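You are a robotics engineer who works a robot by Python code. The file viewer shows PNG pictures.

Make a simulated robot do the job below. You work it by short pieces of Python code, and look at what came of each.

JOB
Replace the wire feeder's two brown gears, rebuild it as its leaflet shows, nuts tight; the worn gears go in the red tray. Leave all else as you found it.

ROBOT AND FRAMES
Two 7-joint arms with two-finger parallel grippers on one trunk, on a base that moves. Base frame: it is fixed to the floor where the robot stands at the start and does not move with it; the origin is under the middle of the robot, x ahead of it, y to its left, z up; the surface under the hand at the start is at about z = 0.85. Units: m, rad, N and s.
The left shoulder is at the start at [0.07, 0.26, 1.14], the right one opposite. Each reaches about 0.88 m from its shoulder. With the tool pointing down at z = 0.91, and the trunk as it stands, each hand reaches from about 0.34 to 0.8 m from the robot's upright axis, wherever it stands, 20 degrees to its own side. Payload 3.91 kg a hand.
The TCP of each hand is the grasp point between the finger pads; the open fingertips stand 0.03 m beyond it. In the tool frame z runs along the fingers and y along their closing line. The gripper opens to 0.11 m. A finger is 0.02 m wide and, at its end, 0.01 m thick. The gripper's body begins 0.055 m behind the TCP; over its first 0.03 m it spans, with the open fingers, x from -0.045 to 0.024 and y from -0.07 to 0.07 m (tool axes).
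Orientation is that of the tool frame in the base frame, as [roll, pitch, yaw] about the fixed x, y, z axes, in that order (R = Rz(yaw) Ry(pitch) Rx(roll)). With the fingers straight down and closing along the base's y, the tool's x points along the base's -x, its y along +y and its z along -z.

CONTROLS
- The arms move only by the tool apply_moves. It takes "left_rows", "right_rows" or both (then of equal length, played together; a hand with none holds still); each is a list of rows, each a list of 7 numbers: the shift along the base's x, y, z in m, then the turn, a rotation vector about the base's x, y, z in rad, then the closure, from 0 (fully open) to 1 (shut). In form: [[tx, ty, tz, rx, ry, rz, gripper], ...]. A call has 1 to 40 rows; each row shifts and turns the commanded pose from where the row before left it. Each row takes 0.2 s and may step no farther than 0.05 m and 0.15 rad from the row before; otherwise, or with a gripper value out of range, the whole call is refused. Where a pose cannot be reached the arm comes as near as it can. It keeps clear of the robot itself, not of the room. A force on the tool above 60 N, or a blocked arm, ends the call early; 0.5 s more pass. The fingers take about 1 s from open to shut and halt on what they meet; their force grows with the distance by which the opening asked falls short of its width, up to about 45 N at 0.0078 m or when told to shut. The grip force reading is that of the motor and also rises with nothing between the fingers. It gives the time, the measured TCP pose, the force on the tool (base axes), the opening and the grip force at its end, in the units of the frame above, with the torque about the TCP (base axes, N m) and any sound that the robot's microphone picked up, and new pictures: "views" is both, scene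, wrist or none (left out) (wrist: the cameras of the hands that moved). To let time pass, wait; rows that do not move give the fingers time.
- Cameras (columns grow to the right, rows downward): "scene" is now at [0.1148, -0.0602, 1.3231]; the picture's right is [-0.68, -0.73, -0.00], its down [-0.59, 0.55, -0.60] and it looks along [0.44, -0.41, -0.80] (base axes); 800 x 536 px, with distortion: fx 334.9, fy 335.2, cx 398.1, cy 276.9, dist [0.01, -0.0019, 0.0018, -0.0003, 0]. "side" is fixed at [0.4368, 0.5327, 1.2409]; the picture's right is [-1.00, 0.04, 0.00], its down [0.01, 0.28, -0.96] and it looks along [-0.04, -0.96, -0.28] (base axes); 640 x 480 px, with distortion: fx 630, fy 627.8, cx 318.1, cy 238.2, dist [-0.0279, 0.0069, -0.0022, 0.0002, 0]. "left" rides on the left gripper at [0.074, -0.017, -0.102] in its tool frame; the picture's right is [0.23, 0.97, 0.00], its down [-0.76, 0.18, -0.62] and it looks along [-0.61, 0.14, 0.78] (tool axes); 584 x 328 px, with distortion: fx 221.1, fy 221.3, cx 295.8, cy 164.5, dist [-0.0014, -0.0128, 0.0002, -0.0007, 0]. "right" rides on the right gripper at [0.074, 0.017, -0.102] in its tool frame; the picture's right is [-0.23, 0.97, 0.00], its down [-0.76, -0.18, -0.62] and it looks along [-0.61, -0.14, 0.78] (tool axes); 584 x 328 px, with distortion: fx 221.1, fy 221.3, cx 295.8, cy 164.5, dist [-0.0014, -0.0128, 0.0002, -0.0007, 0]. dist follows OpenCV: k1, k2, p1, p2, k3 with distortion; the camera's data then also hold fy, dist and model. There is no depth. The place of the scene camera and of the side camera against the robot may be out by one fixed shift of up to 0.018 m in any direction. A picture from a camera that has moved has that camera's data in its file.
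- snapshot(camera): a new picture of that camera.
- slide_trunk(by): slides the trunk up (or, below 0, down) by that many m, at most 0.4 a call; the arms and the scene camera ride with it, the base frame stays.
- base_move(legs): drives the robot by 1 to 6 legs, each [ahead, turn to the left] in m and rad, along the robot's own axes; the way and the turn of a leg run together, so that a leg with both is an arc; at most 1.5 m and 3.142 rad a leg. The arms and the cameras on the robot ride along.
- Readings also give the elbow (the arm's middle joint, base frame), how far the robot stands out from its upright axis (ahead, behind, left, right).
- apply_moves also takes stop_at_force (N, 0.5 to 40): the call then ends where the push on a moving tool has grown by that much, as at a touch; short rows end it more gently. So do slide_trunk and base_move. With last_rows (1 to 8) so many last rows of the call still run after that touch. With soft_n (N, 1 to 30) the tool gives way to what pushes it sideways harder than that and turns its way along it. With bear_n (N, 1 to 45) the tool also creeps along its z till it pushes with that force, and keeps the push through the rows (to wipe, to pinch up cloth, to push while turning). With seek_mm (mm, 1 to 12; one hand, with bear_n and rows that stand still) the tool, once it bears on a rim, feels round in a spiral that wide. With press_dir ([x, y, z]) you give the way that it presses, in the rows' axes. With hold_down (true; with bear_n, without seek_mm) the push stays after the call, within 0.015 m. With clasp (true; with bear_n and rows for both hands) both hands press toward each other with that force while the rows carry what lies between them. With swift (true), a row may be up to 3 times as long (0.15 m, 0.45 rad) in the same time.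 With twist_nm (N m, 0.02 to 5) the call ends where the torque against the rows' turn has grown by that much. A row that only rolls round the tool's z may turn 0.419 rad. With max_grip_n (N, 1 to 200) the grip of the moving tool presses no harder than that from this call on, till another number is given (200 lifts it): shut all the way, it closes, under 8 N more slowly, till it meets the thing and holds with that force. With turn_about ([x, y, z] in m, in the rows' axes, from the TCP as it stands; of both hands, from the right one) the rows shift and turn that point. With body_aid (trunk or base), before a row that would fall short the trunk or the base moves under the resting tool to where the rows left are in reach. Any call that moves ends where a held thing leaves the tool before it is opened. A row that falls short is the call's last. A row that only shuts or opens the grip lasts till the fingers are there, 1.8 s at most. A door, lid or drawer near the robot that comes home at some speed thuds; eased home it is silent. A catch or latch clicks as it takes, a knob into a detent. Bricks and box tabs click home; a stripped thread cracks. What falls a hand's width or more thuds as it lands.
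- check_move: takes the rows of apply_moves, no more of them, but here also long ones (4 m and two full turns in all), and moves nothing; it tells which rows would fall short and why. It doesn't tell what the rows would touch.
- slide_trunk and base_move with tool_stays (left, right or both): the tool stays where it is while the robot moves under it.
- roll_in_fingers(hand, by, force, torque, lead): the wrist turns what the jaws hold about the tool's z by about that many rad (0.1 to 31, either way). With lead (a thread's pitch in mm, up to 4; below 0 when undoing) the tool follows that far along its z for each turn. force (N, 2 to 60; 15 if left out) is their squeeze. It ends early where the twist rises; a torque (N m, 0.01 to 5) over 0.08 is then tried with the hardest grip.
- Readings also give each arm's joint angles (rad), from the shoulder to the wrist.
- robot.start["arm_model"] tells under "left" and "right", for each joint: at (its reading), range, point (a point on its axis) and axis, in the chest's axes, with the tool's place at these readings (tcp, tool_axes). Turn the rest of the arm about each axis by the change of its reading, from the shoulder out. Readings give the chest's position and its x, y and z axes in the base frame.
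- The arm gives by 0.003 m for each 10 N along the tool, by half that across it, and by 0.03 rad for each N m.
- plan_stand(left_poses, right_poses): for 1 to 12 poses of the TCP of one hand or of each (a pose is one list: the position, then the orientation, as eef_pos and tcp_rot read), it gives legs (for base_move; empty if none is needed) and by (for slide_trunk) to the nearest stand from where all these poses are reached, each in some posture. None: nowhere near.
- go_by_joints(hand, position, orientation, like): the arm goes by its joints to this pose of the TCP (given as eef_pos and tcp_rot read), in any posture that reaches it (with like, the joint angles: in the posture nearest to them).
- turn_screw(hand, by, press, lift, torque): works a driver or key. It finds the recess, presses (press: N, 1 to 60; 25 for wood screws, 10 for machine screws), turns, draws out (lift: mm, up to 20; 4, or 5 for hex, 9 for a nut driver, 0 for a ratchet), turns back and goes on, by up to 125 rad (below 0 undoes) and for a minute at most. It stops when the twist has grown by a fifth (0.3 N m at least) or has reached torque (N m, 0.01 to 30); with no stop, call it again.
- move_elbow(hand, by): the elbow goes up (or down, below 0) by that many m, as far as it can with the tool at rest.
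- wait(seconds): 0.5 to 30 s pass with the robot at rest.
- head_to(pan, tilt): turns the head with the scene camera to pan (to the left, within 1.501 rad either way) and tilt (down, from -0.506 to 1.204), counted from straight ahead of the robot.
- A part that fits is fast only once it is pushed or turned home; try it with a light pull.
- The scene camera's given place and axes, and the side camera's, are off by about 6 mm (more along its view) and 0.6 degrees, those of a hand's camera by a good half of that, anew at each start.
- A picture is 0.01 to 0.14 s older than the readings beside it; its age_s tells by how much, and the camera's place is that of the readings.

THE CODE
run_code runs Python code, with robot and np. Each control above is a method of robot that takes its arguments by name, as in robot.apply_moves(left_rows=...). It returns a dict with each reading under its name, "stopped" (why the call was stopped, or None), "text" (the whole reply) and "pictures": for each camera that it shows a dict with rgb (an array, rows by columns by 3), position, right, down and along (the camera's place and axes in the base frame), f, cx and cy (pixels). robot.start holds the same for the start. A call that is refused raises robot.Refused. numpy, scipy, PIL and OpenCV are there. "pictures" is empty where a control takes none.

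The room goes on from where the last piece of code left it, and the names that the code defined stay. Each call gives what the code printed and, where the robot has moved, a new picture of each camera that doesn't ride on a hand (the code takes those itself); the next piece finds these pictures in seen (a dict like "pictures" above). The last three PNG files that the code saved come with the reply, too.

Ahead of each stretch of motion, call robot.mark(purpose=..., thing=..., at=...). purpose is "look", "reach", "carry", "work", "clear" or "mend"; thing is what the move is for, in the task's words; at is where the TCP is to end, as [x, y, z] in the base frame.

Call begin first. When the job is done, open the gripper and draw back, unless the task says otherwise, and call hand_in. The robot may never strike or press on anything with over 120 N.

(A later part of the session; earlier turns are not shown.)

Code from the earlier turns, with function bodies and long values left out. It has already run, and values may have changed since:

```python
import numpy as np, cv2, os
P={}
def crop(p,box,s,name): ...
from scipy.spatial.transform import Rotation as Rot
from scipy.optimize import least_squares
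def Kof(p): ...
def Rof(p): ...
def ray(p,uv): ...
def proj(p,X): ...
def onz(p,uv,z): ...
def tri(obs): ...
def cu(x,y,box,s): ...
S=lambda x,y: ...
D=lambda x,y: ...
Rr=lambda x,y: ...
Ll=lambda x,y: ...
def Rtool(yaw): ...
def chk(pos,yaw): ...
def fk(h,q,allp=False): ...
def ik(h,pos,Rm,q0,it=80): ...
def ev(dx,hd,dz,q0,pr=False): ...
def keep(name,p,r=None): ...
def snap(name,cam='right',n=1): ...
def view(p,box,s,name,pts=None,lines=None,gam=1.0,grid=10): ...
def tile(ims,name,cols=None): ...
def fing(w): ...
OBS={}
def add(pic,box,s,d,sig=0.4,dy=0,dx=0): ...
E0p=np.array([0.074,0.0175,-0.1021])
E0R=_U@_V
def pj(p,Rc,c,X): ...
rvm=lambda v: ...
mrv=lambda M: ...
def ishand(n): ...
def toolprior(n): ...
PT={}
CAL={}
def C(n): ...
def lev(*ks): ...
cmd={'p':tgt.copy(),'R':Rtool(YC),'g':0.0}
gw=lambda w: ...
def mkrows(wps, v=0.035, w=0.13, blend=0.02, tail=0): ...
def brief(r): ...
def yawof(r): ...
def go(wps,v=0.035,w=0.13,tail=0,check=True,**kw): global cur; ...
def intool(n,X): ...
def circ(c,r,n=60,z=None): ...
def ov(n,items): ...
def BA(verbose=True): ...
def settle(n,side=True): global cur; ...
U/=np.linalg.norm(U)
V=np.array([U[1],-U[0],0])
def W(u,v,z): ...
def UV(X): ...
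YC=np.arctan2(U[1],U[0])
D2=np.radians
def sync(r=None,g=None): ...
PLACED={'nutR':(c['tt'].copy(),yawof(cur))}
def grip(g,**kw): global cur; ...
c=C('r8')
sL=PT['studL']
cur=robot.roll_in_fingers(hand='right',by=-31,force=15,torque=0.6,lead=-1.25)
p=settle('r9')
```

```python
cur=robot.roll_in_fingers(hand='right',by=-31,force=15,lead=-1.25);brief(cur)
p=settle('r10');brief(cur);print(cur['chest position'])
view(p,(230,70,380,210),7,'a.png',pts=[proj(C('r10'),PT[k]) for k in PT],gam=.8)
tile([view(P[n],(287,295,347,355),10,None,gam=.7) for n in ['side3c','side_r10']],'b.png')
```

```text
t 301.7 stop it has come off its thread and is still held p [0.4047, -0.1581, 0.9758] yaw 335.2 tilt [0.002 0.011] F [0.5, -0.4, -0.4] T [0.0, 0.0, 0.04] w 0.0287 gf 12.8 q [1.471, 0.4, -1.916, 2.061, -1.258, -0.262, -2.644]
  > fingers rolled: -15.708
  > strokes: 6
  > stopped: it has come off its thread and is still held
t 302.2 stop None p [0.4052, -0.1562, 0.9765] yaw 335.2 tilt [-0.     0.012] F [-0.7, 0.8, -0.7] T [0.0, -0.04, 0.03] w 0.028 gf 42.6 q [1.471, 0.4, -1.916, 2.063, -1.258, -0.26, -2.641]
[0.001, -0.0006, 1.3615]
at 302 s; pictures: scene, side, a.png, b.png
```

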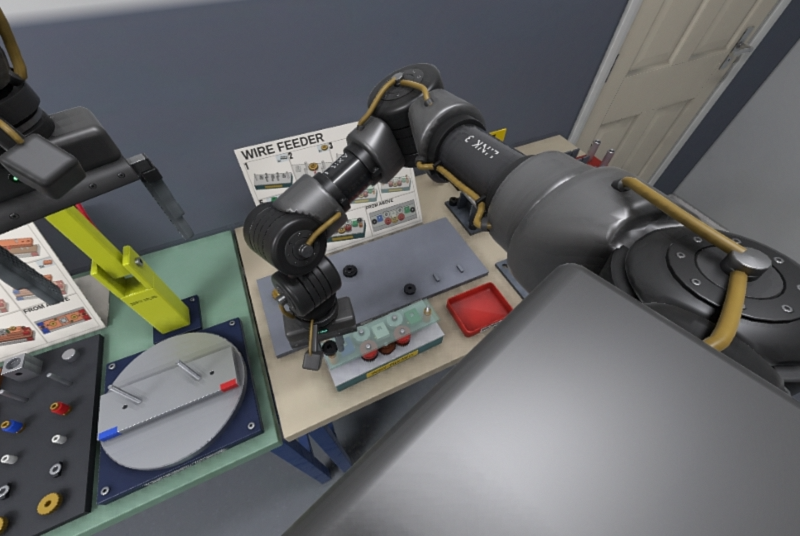

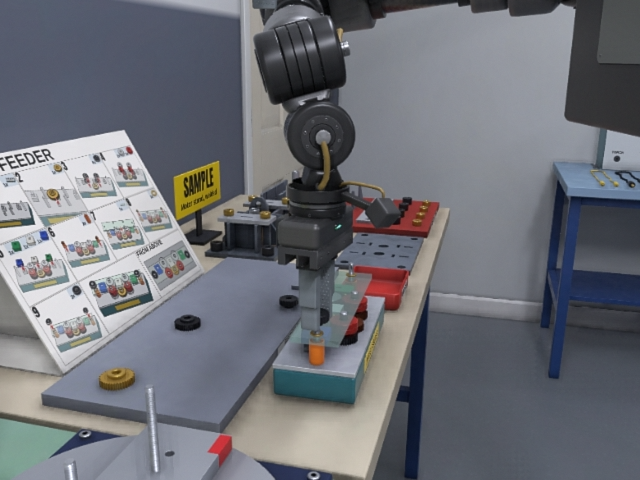

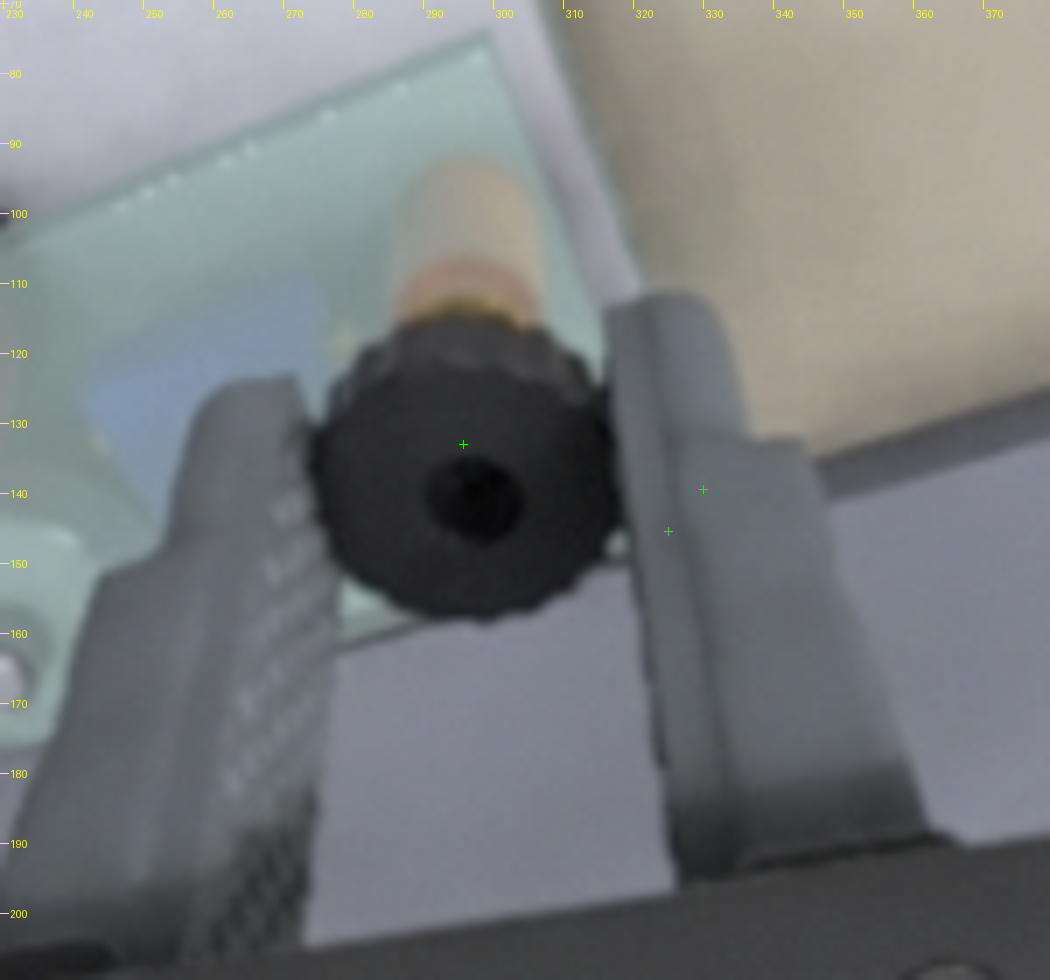

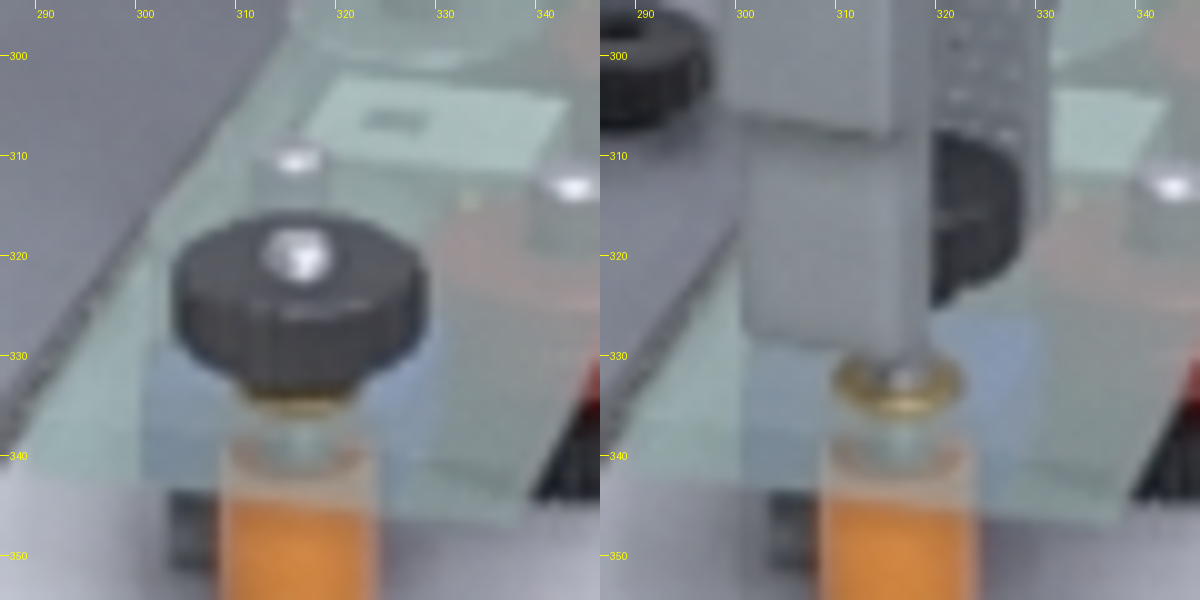

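```python
def sync(n=None,g=None,k=0.7):
    # take the commanded pose from the measured one (picture n if given), with part of its tilt
    if n: c=C(n);pos=c['tt'].copy();z=c['Rt'][:,2];y=np.arctan2(-c['Rt'][1,0],-c['Rt'][0,0])
    else: pos=np.array(cur['right_eef_pos']);z=Rot.from_euler('xyz',cur['right_tcp_rot']).as_matrix()[:,2];y=yawof(cur)
    cmd['p']=pos;cmd['R']=Rot.from_rotvec([k*z[1],-k*z[0],0])*Rtool(y)
    if g is not None: cmd['g']=g
sync('r10',g=1.0)
NL=W(0.15,0.11,0.9)
robot.mark(purpose='carry',thing='left nut to the mat',at=[*NL[:2],0.898])
up=cmd['p']+[0,0,0.022]
go([(up,YC+D2(258),None),(W(0.14,0.08,0.985),YC+D2(205),None),(W(0.15,0.11,0.95),YC+D2(180),None),(W(0.15,0.11,0.903),None,None)],v=0.03)
go([(W(0.15,0.11,0.893),None,None)],v=0.002,stop_at_force=3)
p=settle('r11');brief(cur)
view(p,(230,70,380,210),7,'a.png',gam=.8)
view(P['side_r11'],(180,340,280,430),9,'b.png',gam=.7)
```

```text
t 305.7 stop None p [0.5226, -0.1478, 0.9023] yaw 254.1 tilt [0.007 0.003] F [0.4, -0.4, 0.0] T [-0.02, 0.0, -0.01] w 0.028 gf 43.2 q [1.361, 0.293, -1.899, 1.447, -1.154, -0.157, -1.71]
  > right joints allow a turn about the tool's z of: [4.887, -1.571]
t 307.2 stop stopped in row 5 (right hand): the force on the tool changed by as much as was asked; the commanded pose now lies on the row's line, as far along as the tool got p [0.5223, -0.1462, 0.897] yaw 254.1 tilt [0.007 0.003] F [-0.1, 0.8, 0.4] T [0.03, 0.0, 0.01] w 0.028 gf 42.8 q [1.353, 0.29, -1.902, 1.436, -1.147, -0.159, -1.717]
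  > right joints allow a turn about the tool's z of: [4.887, -1.571]
  > stopped in row 5 (right hand): the force on the tool changed by as much as was asked; the commanded pose now lies on the row's line, as far along as the tool got
t 307.8 stop None p [0.5225, -0.1462, 0.8971] yaw 254.0 tilt [-0.001 -0.001] F [-0.9, 0.4, 1.4] T [-0.01, 0.01, -0.04] w 0.028 gf 42.7 q [1.354, 0.283, -1.904, 1.424, -1.154, -0.15, -1.717]
at 308 s; pictures: scene, side, a.png, b.png
```

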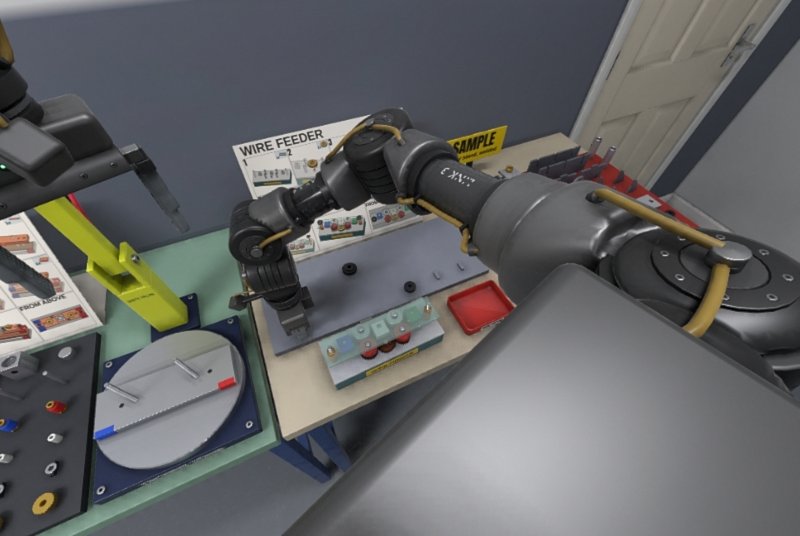

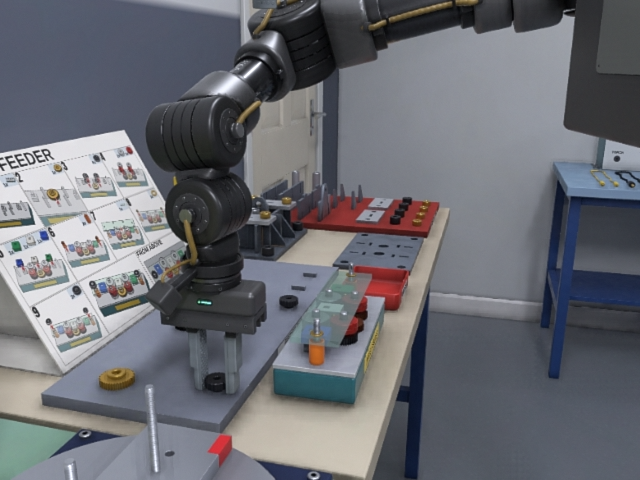

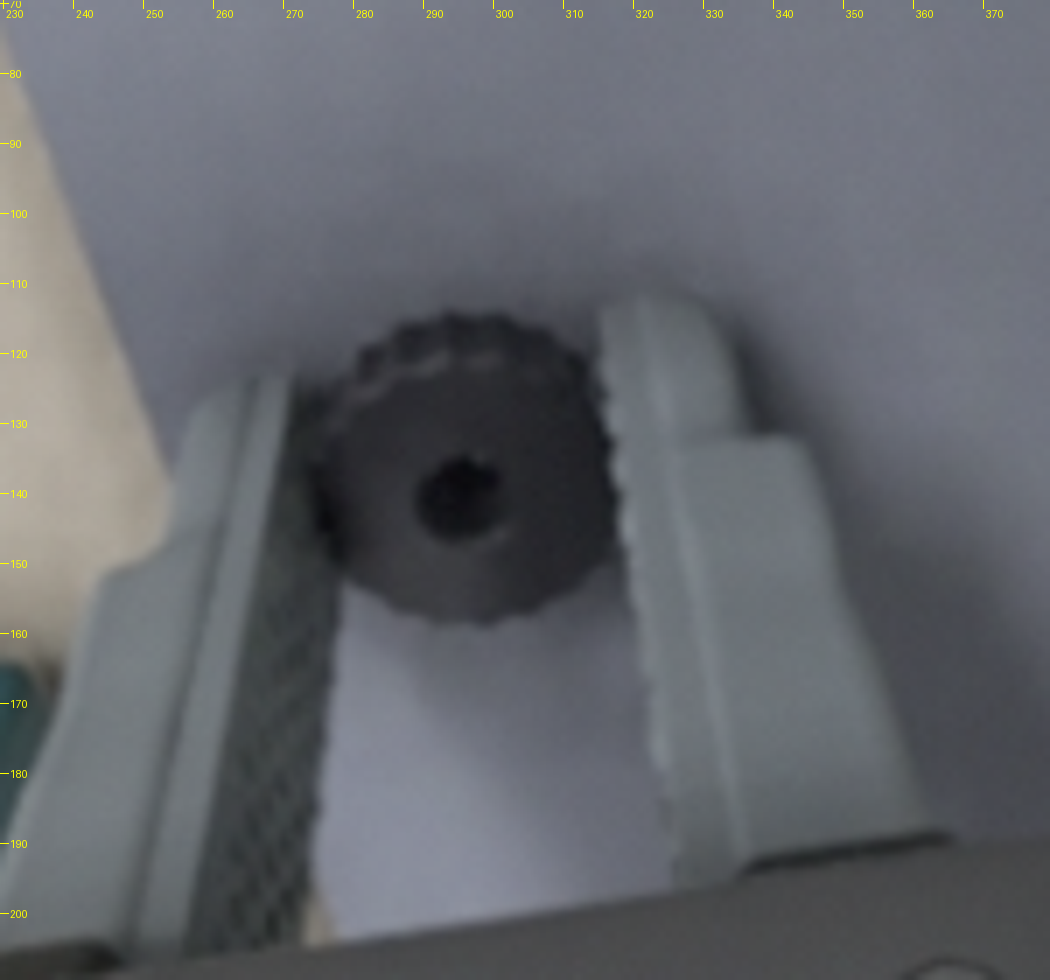

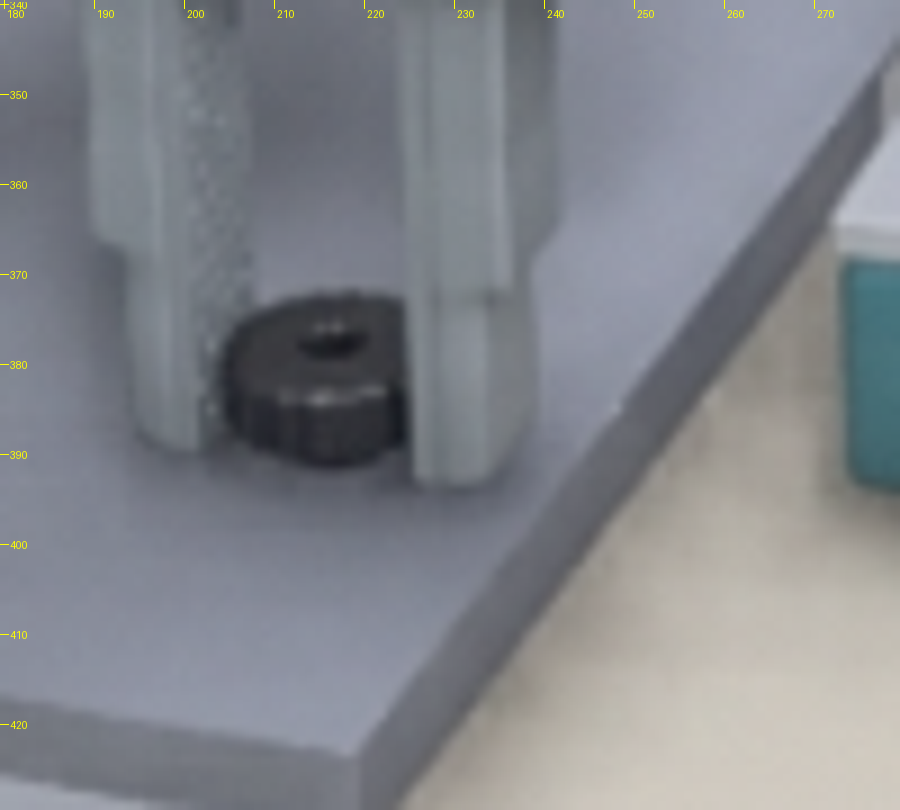

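```python
sync('r11',g=1.0,k=0);PLACED['nutL']=(cmd['p'].copy(),yawof(cur))
robot.mark(purpose='clear',thing='left nut',at=[*NL[:2],0.94])
grip(gw(0.040))
robot.mark(purpose='reach',thing='left washer',at=[sL[0],sL[1],0.961])
go([(W(0.15,0.11,0.925),None,None),(W(0.14,0.08,0.98),None,gw(0.036)),(W(0.112,0.01,0.997),None,gw(0.028)),((sL[0],sL[1],0.988),YC+D2(180),gw(0.026)),((sL[0],sL[1],0.966),None,None)],v=0.03)
p=settle('r12');brief(cur)
view(p,(230,70,380,210),7,'a.png',pts=[proj(C('r12'),PT[k]) for k in PT],gam=.8)
tile([view(P[n],(287,295,347,355),10,None,gam=.7) for n in ['side_r11','side_r12']],'b.png')
```

```text
t 308.4 stop None p [0.5228, -0.1464, 0.8969] yaw 254.0 tilt [-0.001 -0.001] F [-0.5, 0.0, 0.4] T [-0.01, 0.0, 0.0] w 0.0403 gf 0.0 q [1.354, 0.283, -1.904, 1.424, -1.154, -0.15, -1.717]
  > right joints allow a turn about the tool's z of: [4.887, -1.571]
t 311.0 stop None p [0.4062, -0.1568, 0.9671] yaw 254.0 tilt [ 0.004 -0.004] F [-0.6, -0.7, -0.6] T [0.04, 0.03, 0.0] w 0.026 gf 0.1 q [1.543, 0.368, -1.995, 2.079, -1.203, -0.236, -1.189]
  > right joints allow a turn about the tool's z of: [4.189, -1.745]
t 311.5 stop None p [0.406, -0.1567, 0.9673] yaw 254.0 tilt [ 0.004 -0.004] F [-0.2, 0.6, 1.1] T [0.03, 0.0, -0.01] w 0.026 gf 0.0 q [1.543, 0.368, -1.995, 2.079, -1.203, -0.236, -1.189]
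at 311 s; pictures: scene, side, a.png, b.png
```

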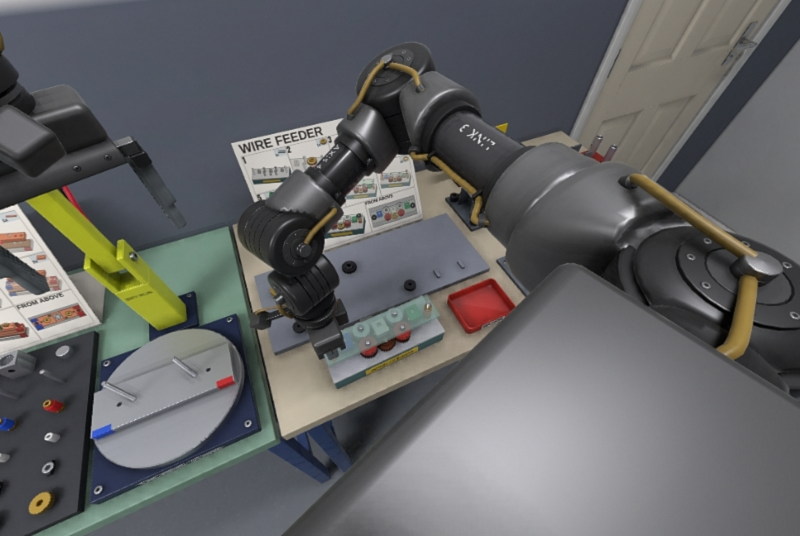

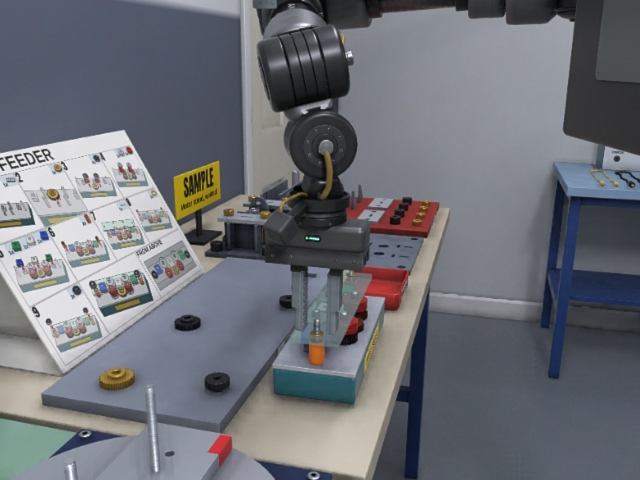

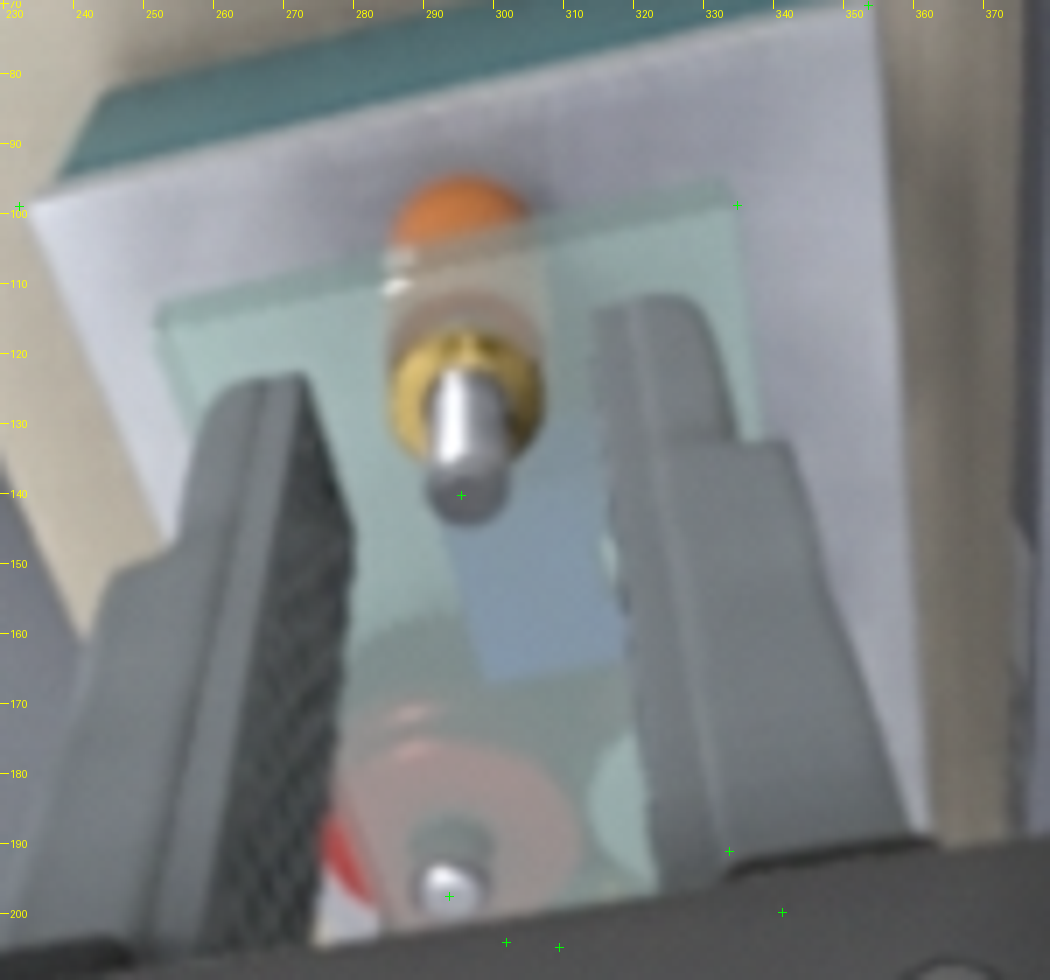

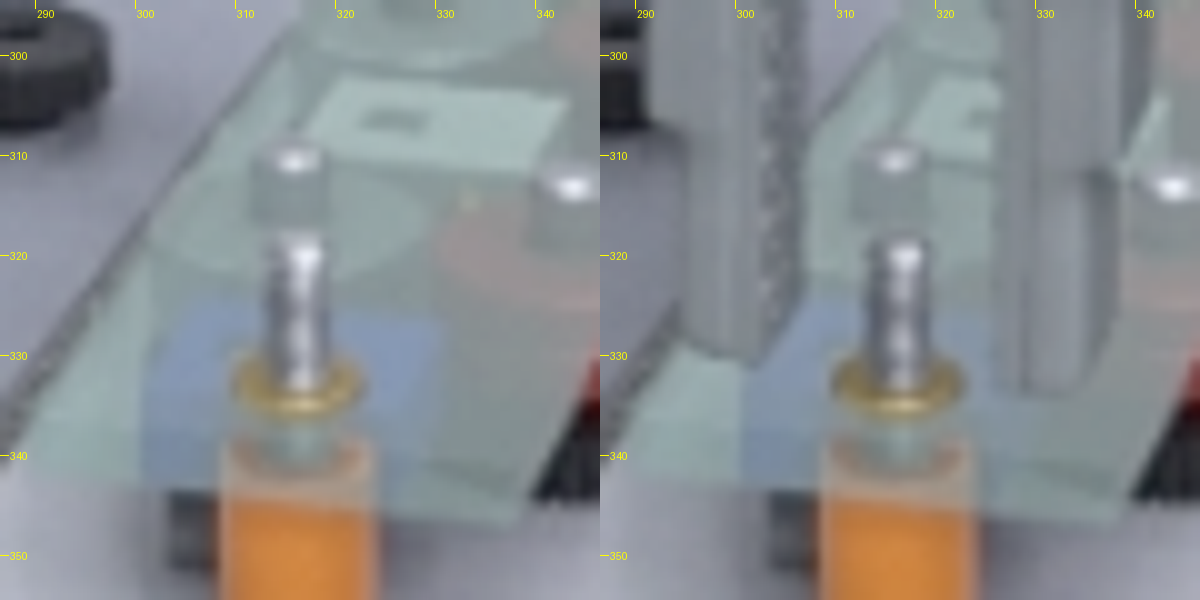

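```python
add('r12',(230,70),7,dict(studL=(467,497),FL=(449,893),cFL=(24,204),cBL=(875,2),vFL=(154,329),vBL=(738,207)),sig=0.4)
def loc(n,pr=True):
    t,Rm=toolprior(n);E=CAL['E'];ks=[k for k in OBS[n] if k in PT]
    X=np.array([PT[k] for k in ks]);uv=np.array([OBS[n][k][0] for k in ks]);sg=np.array([OBS[n][k][1] for k in ks])
    def cam(d):
        Rt=rvm(d[3:])@Rm;tt=t+d[:3];return rvm(E[3:])@E0R@Rt.T,tt+Rt@(E0p+E[:3]),tt,Rt
    f=lambda d:np.r_[d[:3]/0.0005,d[3:]/0.001,((pj(P[n],*cam(d)[:2],X)-uv)/sg[:,None]).ravel()]
    s=least_squares(f,np.zeros(6),loss='soft_l1',x_scale=1e-3);CAL[('d',n)]=s.x;CAL[('cam',n)]=cam(s.x)
    if pr: print(n,'d',(s.x*1e3).round(1),'res',dict(zip(ks,(s.fun[6:].reshape(-1,2)*sg[:,None]).round(1).tolist())),'tt',cam(s.x)[2],'cmd',cmd['p'])
loc('r12');print(intool('r12',PT['studL'])*1e3)
cmd['p']=C('r12')['tt'].copy()
go([((sL[0],sL[1],0.9635),None,None),((sL[0],sL[1],0.957),None,None)],v=0.0012,stop_at_force=3)
cur=robot.wait(seconds=0.5);brief(cur)
p=snap('r13');snap('side_r13','side')
view(p,(250,90,350,170),10,'a.png',pts=[proj(C('r13'),PT[k]) for k in PT],gam=.8)
tile([view(P[n],(287,305,347,355),10,None,gam=.7) for n in ['side_r12','side_r13']],'b.png')
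```

```text
r12 d [-0.3  0.1  0.1 -0.2  0.3  0.2] res {'studL': [-0.3, -0.3], 'FL': [0.5, 0.3], 'cFL': [-0.2, 0.2], 'cBL': [-0.5, 0.3], 'vBL': [0.4, -0.3]} tt [ 0.4053 -0.1567  0.9668] cmd [ 0.4053 -0.1565  0.966 ]
[ 0.246  -0.1977 17.8798]
t 313.5 stop stopped in row 7 (right hand): the force on the tool changed by as much as was asked; the commanded pose now lies on the row's line, as far along as the tool got p [0.4054, -0.1574, 0.962] yaw 254.1 tilt [ 0.005 -0.003] F [0.3, -0.3, 0.2] T [0.04, 0.05, 0.02] w 0.026 gf 0.5 q [1.531, 0.367, -1.998, 2.07, -1.199, -0.244, -1.197]
  > right joints allow a turn about the tool's z of: [4.189, -1.745]
  > stopped in row 7 (right hand): the force on the tool changed by as much as was asked; the commanded pose now lies on the row's line, as far along as the tool got
t 314.0 stop None p [0.4054, -0.1574, 0.962] yaw 254.0 tilt [ 0.005 -0.003] F [-1.1, -0.3, 1.2] T [0.01, 0.02, 0.02] w 0.026 gf 0.5 q [1.531, 0.367, -1.998, 2.07, -1.199, -0.244, -1.197]
at 314 s; pictures: scene, side, a.png, b.png
```

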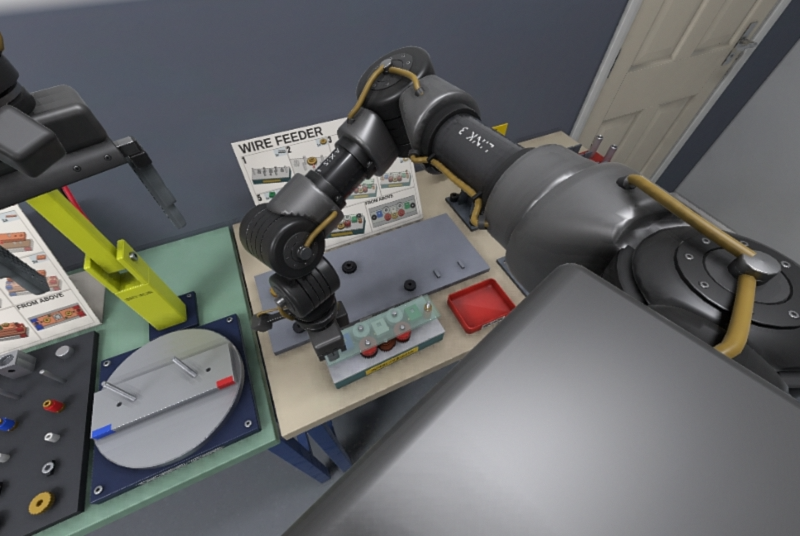

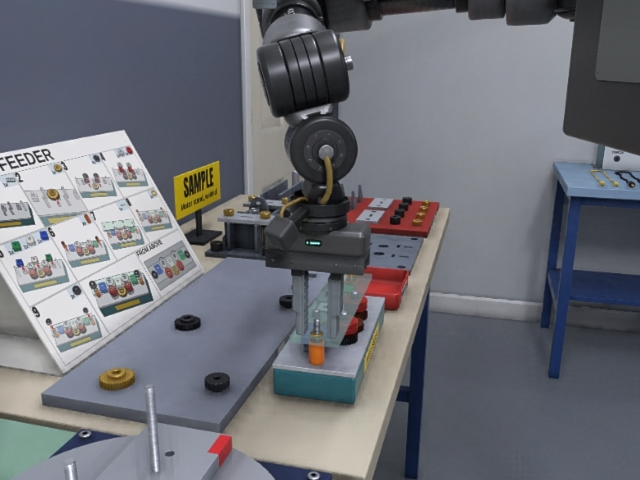

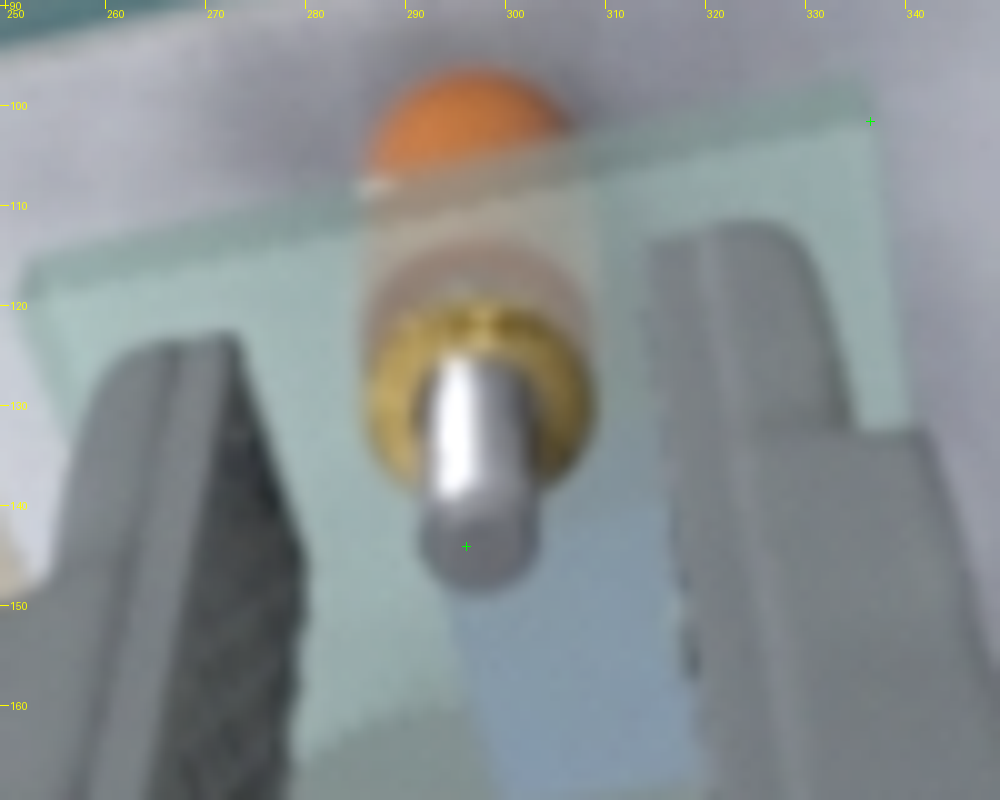

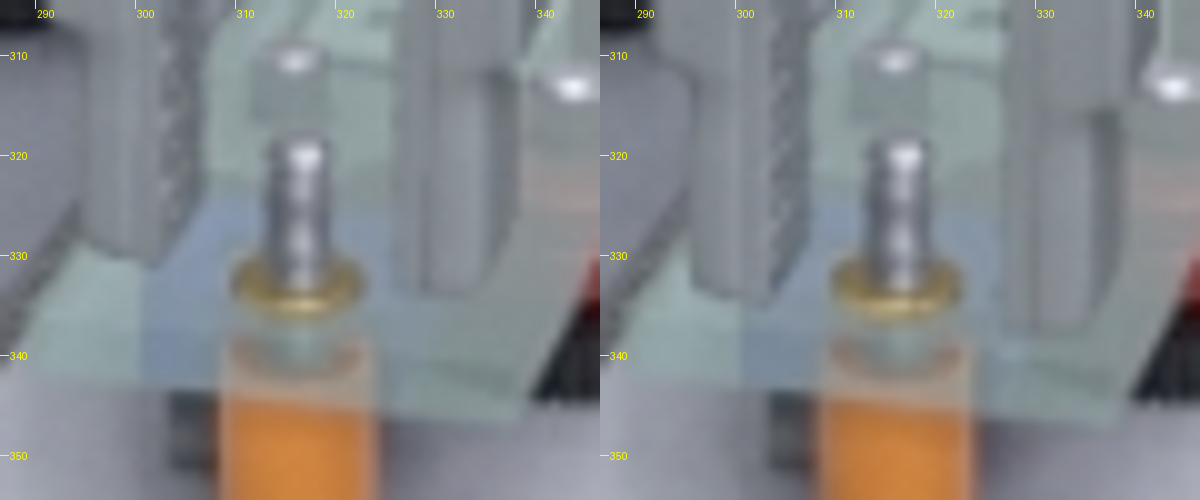

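```python
cmd['p']=np.array([*(sL[:2]-0.0006*V[:2]),0.9618])
def step(d,g=None,n=1,**kw):
    global cur
    g=cmd['g'] if g is None else g
    cur=robot.apply_moves(right_rows=[[*map(float,np.array(d)/n),0,0,0,float(g)]]*n,**kw);cmd['g']=g;cmd['p']=cmd['p']+np.array(d);brief(cur);return cur
cur=robot.apply_moves(right_rows=[[*map(float,0.0006*V),0,0,0,gw(0.02)],[0,0,0,0,0,0,1.0]],max_grip_n=12);cmd['g']=1.0;cmd['p']+=0.0006*V;brief(cur)
cur=robot.wait(seconds=0.5);brief(cur)
robot.mark(purpose='carry',thing='left washer to its rest on the mat',at=[PT['rib1'][0],PT['rib1'][1],0.902])
if 0.012<cur['right_grip_width']<0.018:
    go([((sL[0],sL[1],0.992),None,None)],v=0.008)
p=settle('r14');brief(cur)
view(p,(250,90,350,170),10,'a.png',pts=[proj(C('r14'),PT[k]) for k in PT],gam=.8)
tile([view(P[n],(287,290,347,350),10,None,gam=.7) for n in ['side_r13','side_r14']],'b.png')
```

```text
t 315.3 stop None p [0.4061, -0.1571, 0.9627] yaw 254.0 tilt [ 0.003 -0.001] F [-0.5, 0.4, 0.3] T [-0.01, -0.02, 0.01] w 0.0143 gf 9.2 q [1.531, 0.37, -1.998, 2.068, -1.197, -0.241, -1.203]
  > right joints allow a turn about the tool's z of: [4.189, -1.745]
t 315.8 stop None p [0.4059, -0.1569, 0.9627] yaw 254.0 tilt [ 0.003 -0.001] F [-0.4, 0.1, 0.4] T [-0.01, 0.02, 0.02] w 0.0144 gf 8.8 q [1.531, 0.37, -1.998, 2.068, -1.197, -0.243, -1.201]
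t 317.3 stop None p [0.405, -0.157, 0.9924] yaw 254.0 tilt [ 0.003 -0.001] F [0.8, 1.0, 0.8] T [0.01, -0.02, 0.02] w 0.0144 gf 9.1 q [1.592, 0.377, -1.965, 2.124, -1.232, -0.185, -1.15]
  > right joints allow a turn about the tool's z of: [4.189, -1.745]
t 317.8 stop None p [0.4051, -0.1571, 0.9922] yaw 254.0 tilt [ 0.003 -0.001] F [-0.1, -0.1, 0.4] T [0.0, -0.02, 0.04] w 0.0144 gf 9.1 q [1.592, 0.377, -1.965, 2.122, -1.232, -0.185, -1.152]
at 318 s; pictures: scene, side, a.png, b.png
```

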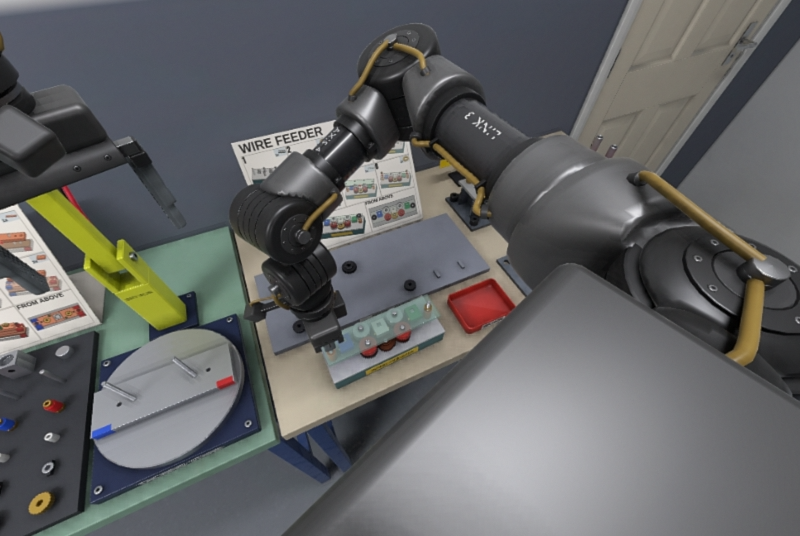

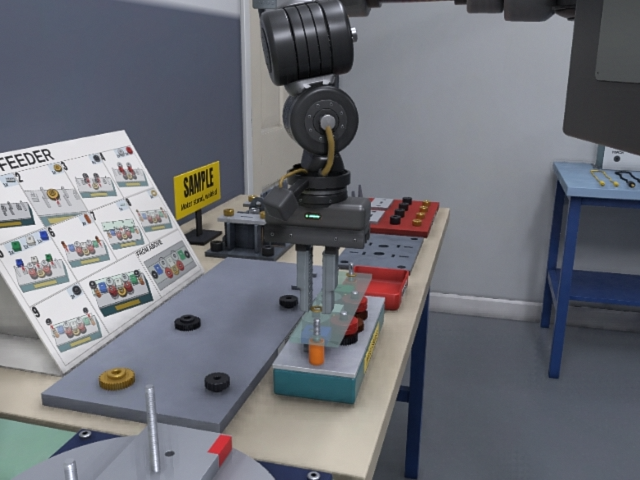

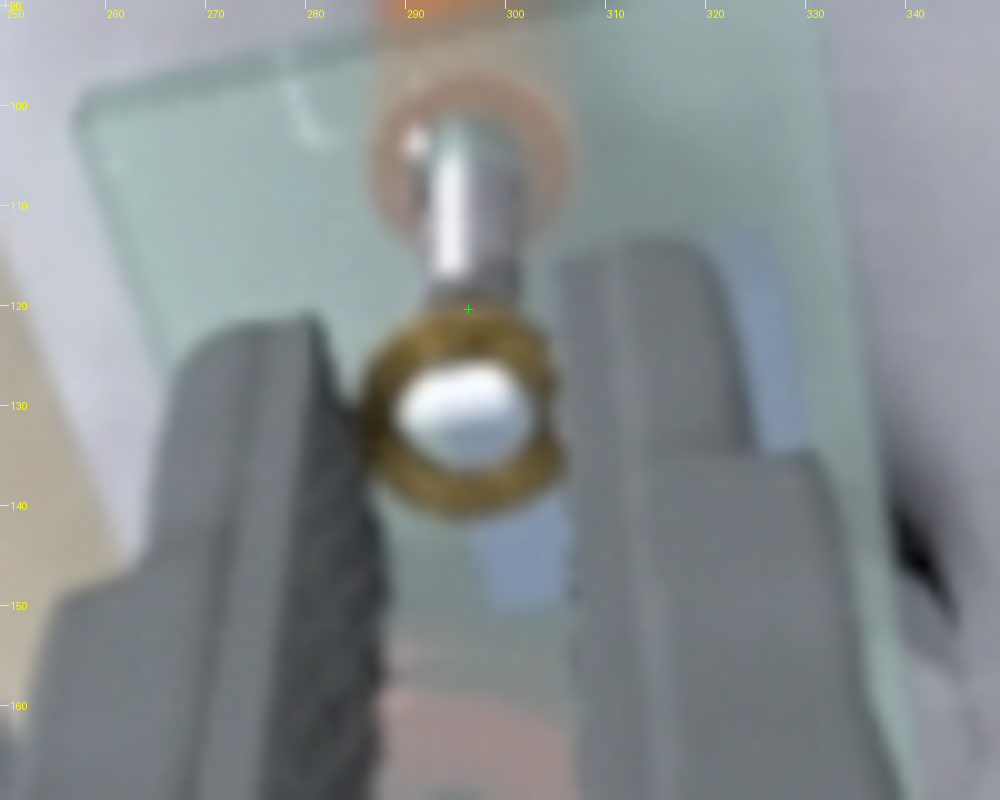

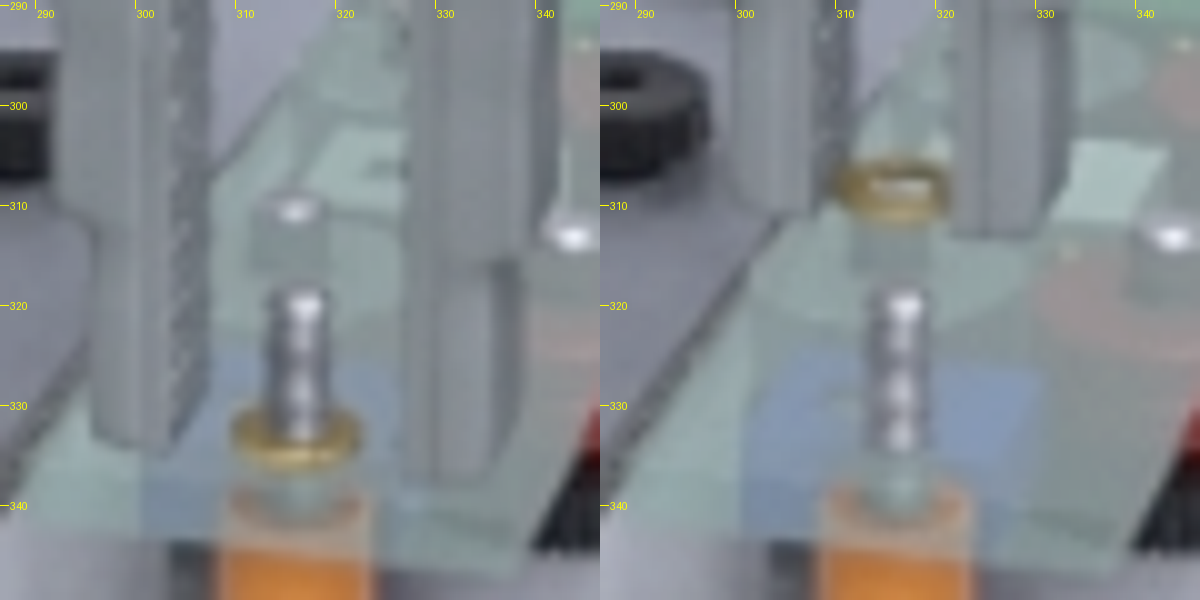

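```python
r1=PT['rib1']
go([(W(0.07,0.04,1.0),None,None),(W(-0.16,0.10,0.96),None,None),((r1[0],r1[1],0.93),None,None),((r1[0],r1[1],0.912),None,None)],v=0.035)
p=settle('r15');brief(cur)
view(p,(230,80,370,210),8,'a.png',pts=[proj(C('r15'),PT[k]) for k in PT],gam=.7)
tile([view(P[n],(275,255,335,305),10,None,gam=.7) for n in ['side_r13','side_r15']],'b.png')
```

```text
t 320.7 stop None p [0.4231, -0.4821, 0.9109] yaw 254.1 tilt [ 0.003 -0.001] F [0.1, -0.3, -0.2] T [0.0, 0.03, 0.02] w 0.0144 gf 9.6 q [1.494, 1.101, -2.122, 1.728, -0.962, -0.129, -2.267]
  > right joints allow a turn about the tool's z of: [5.411, -0.698]
t 321.2 stop None p [0.4232, -0.4821, 0.9111] yaw 254.0 tilt [ 0.003 -0.001] F [-0.6, 0.3, 0.0] T [0.03, -0.01, 0.01] w 0.0144 gf 8.6 q [1.494, 1.101, -2.121, 1.73, -0.962, -0.131, -2.265]
at 321 s; pictures: scene, side, a.png, b.png
```

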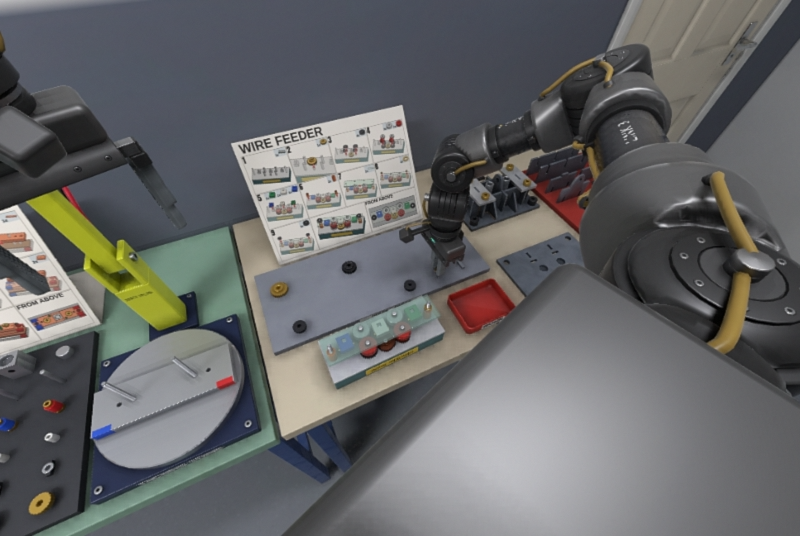

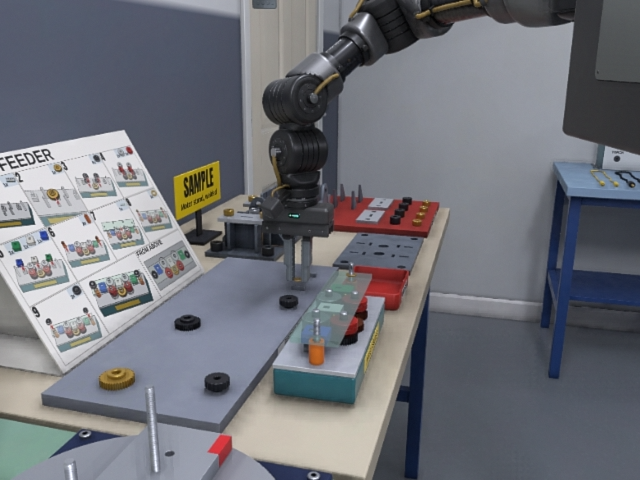

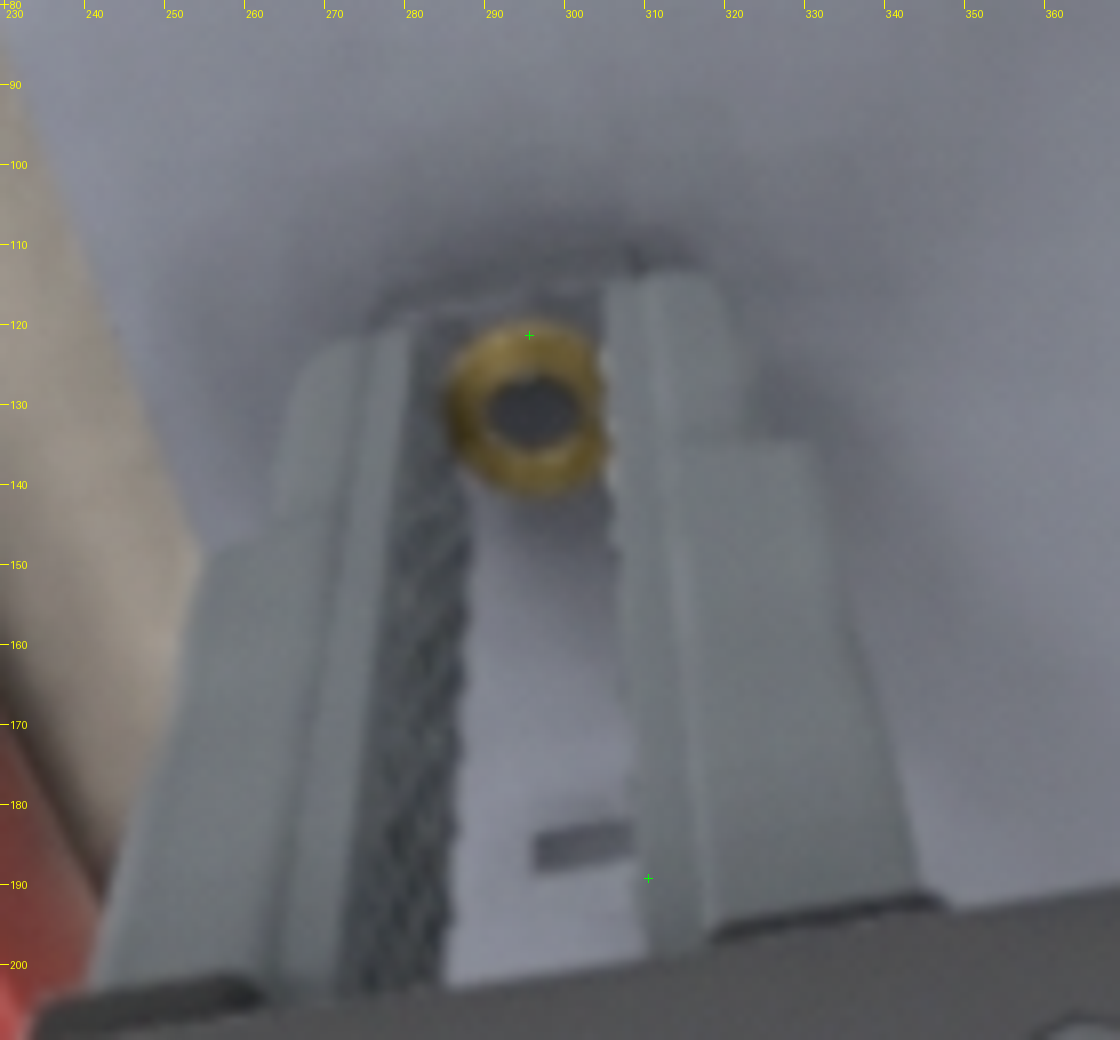

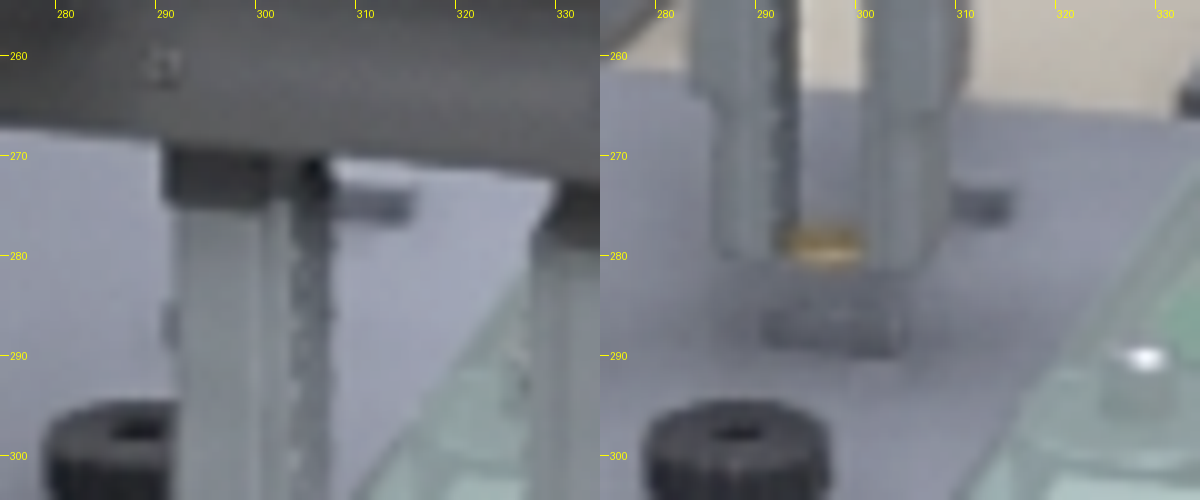

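```python
sync('r15',k=0);t=np.array([r1[0],r1[1],0])+0.0006*U
go([((t[0],t[1],0.905),None,None),((t[0],t[1],0.897),None,None)],v=0.0015,stop_at_force=2.5)
PLACED['washL']=(np.array([t[0],t[1],cur['right_eef_pos'][2]]),yawof(cur));cmd['p'][:2]=t[:2]
robot.mark(purpose='clear',thing='left washer',at=[t[0],t[1],0.93])
cur=robot.apply_moves(right_rows=[[0,0,0.0003,0,0,0,gw(0.018)],[0,0,0,0,0,0,gw(0.027)]]);cmd['g']=gw(0.027);cmd['p']+=[0,0,0.0003];brief(cur)
p=settle('r16');brief(cur)
view(p,(230,80,370,210),8,'a.png',pts=[proj(C('r16'),PT[k]) for k in PT],gam=.7)
tile([view(P[n],(275,255,335,305),10,None,gam=.7) for n in ['side_r15','side_r16']],'b.png')
```

```text
t 323.4 stop stopped in row 9 (right hand): the force on the tool changed by as much as was asked; the commanded pose now lies on the row's line, as far along as the tool got p [0.4234, -0.4803, 0.9034] yaw 254.0 tilt [ 0.003 -0.001] F [0.6, -0.1, -0.2] T [0.02, 0.01, 0.0] w 0.0144 gf 9.2 q [1.473, 1.089, -2.121, 1.714, -0.944, -0.134, -2.267]
  > right joints allow a turn about the tool's z of: [5.411, -0.698]
  > stopped in row 9 (right hand): the force on the tool changed by as much as was asked; the commanded pose now lies on the row's line, as far along as the tool got
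t 324.2 stop None p [0.4236, -0.4805, 0.9034] yaw 254.0 tilt [ 0.003 -0.001] F [0.3, -0.5, 0.5] T [0.01, -0.04, 0.02] w 0.0263 gf 0.0 q [1.473, 1.089, -2.121, 1.714, -0.944, -0.133, -2.267]
  > right joints allow a turn about the tool's z of: [5.411, -0.698]
t 324.7 stop None p [0.4235, -0.4805, 0.9034] yaw 254.0 tilt [ 0.003 -0.001] F [-0.2, -0.5, 0.0] T [-0.01, 0.0, 0.0] w 0.0263 gf 0.1 q [1.473, 1.089, -2.121, 1.714, -0.944, -0.134, -2.267]
at 325 s; pictures: scene, side, a.png, b.png
```

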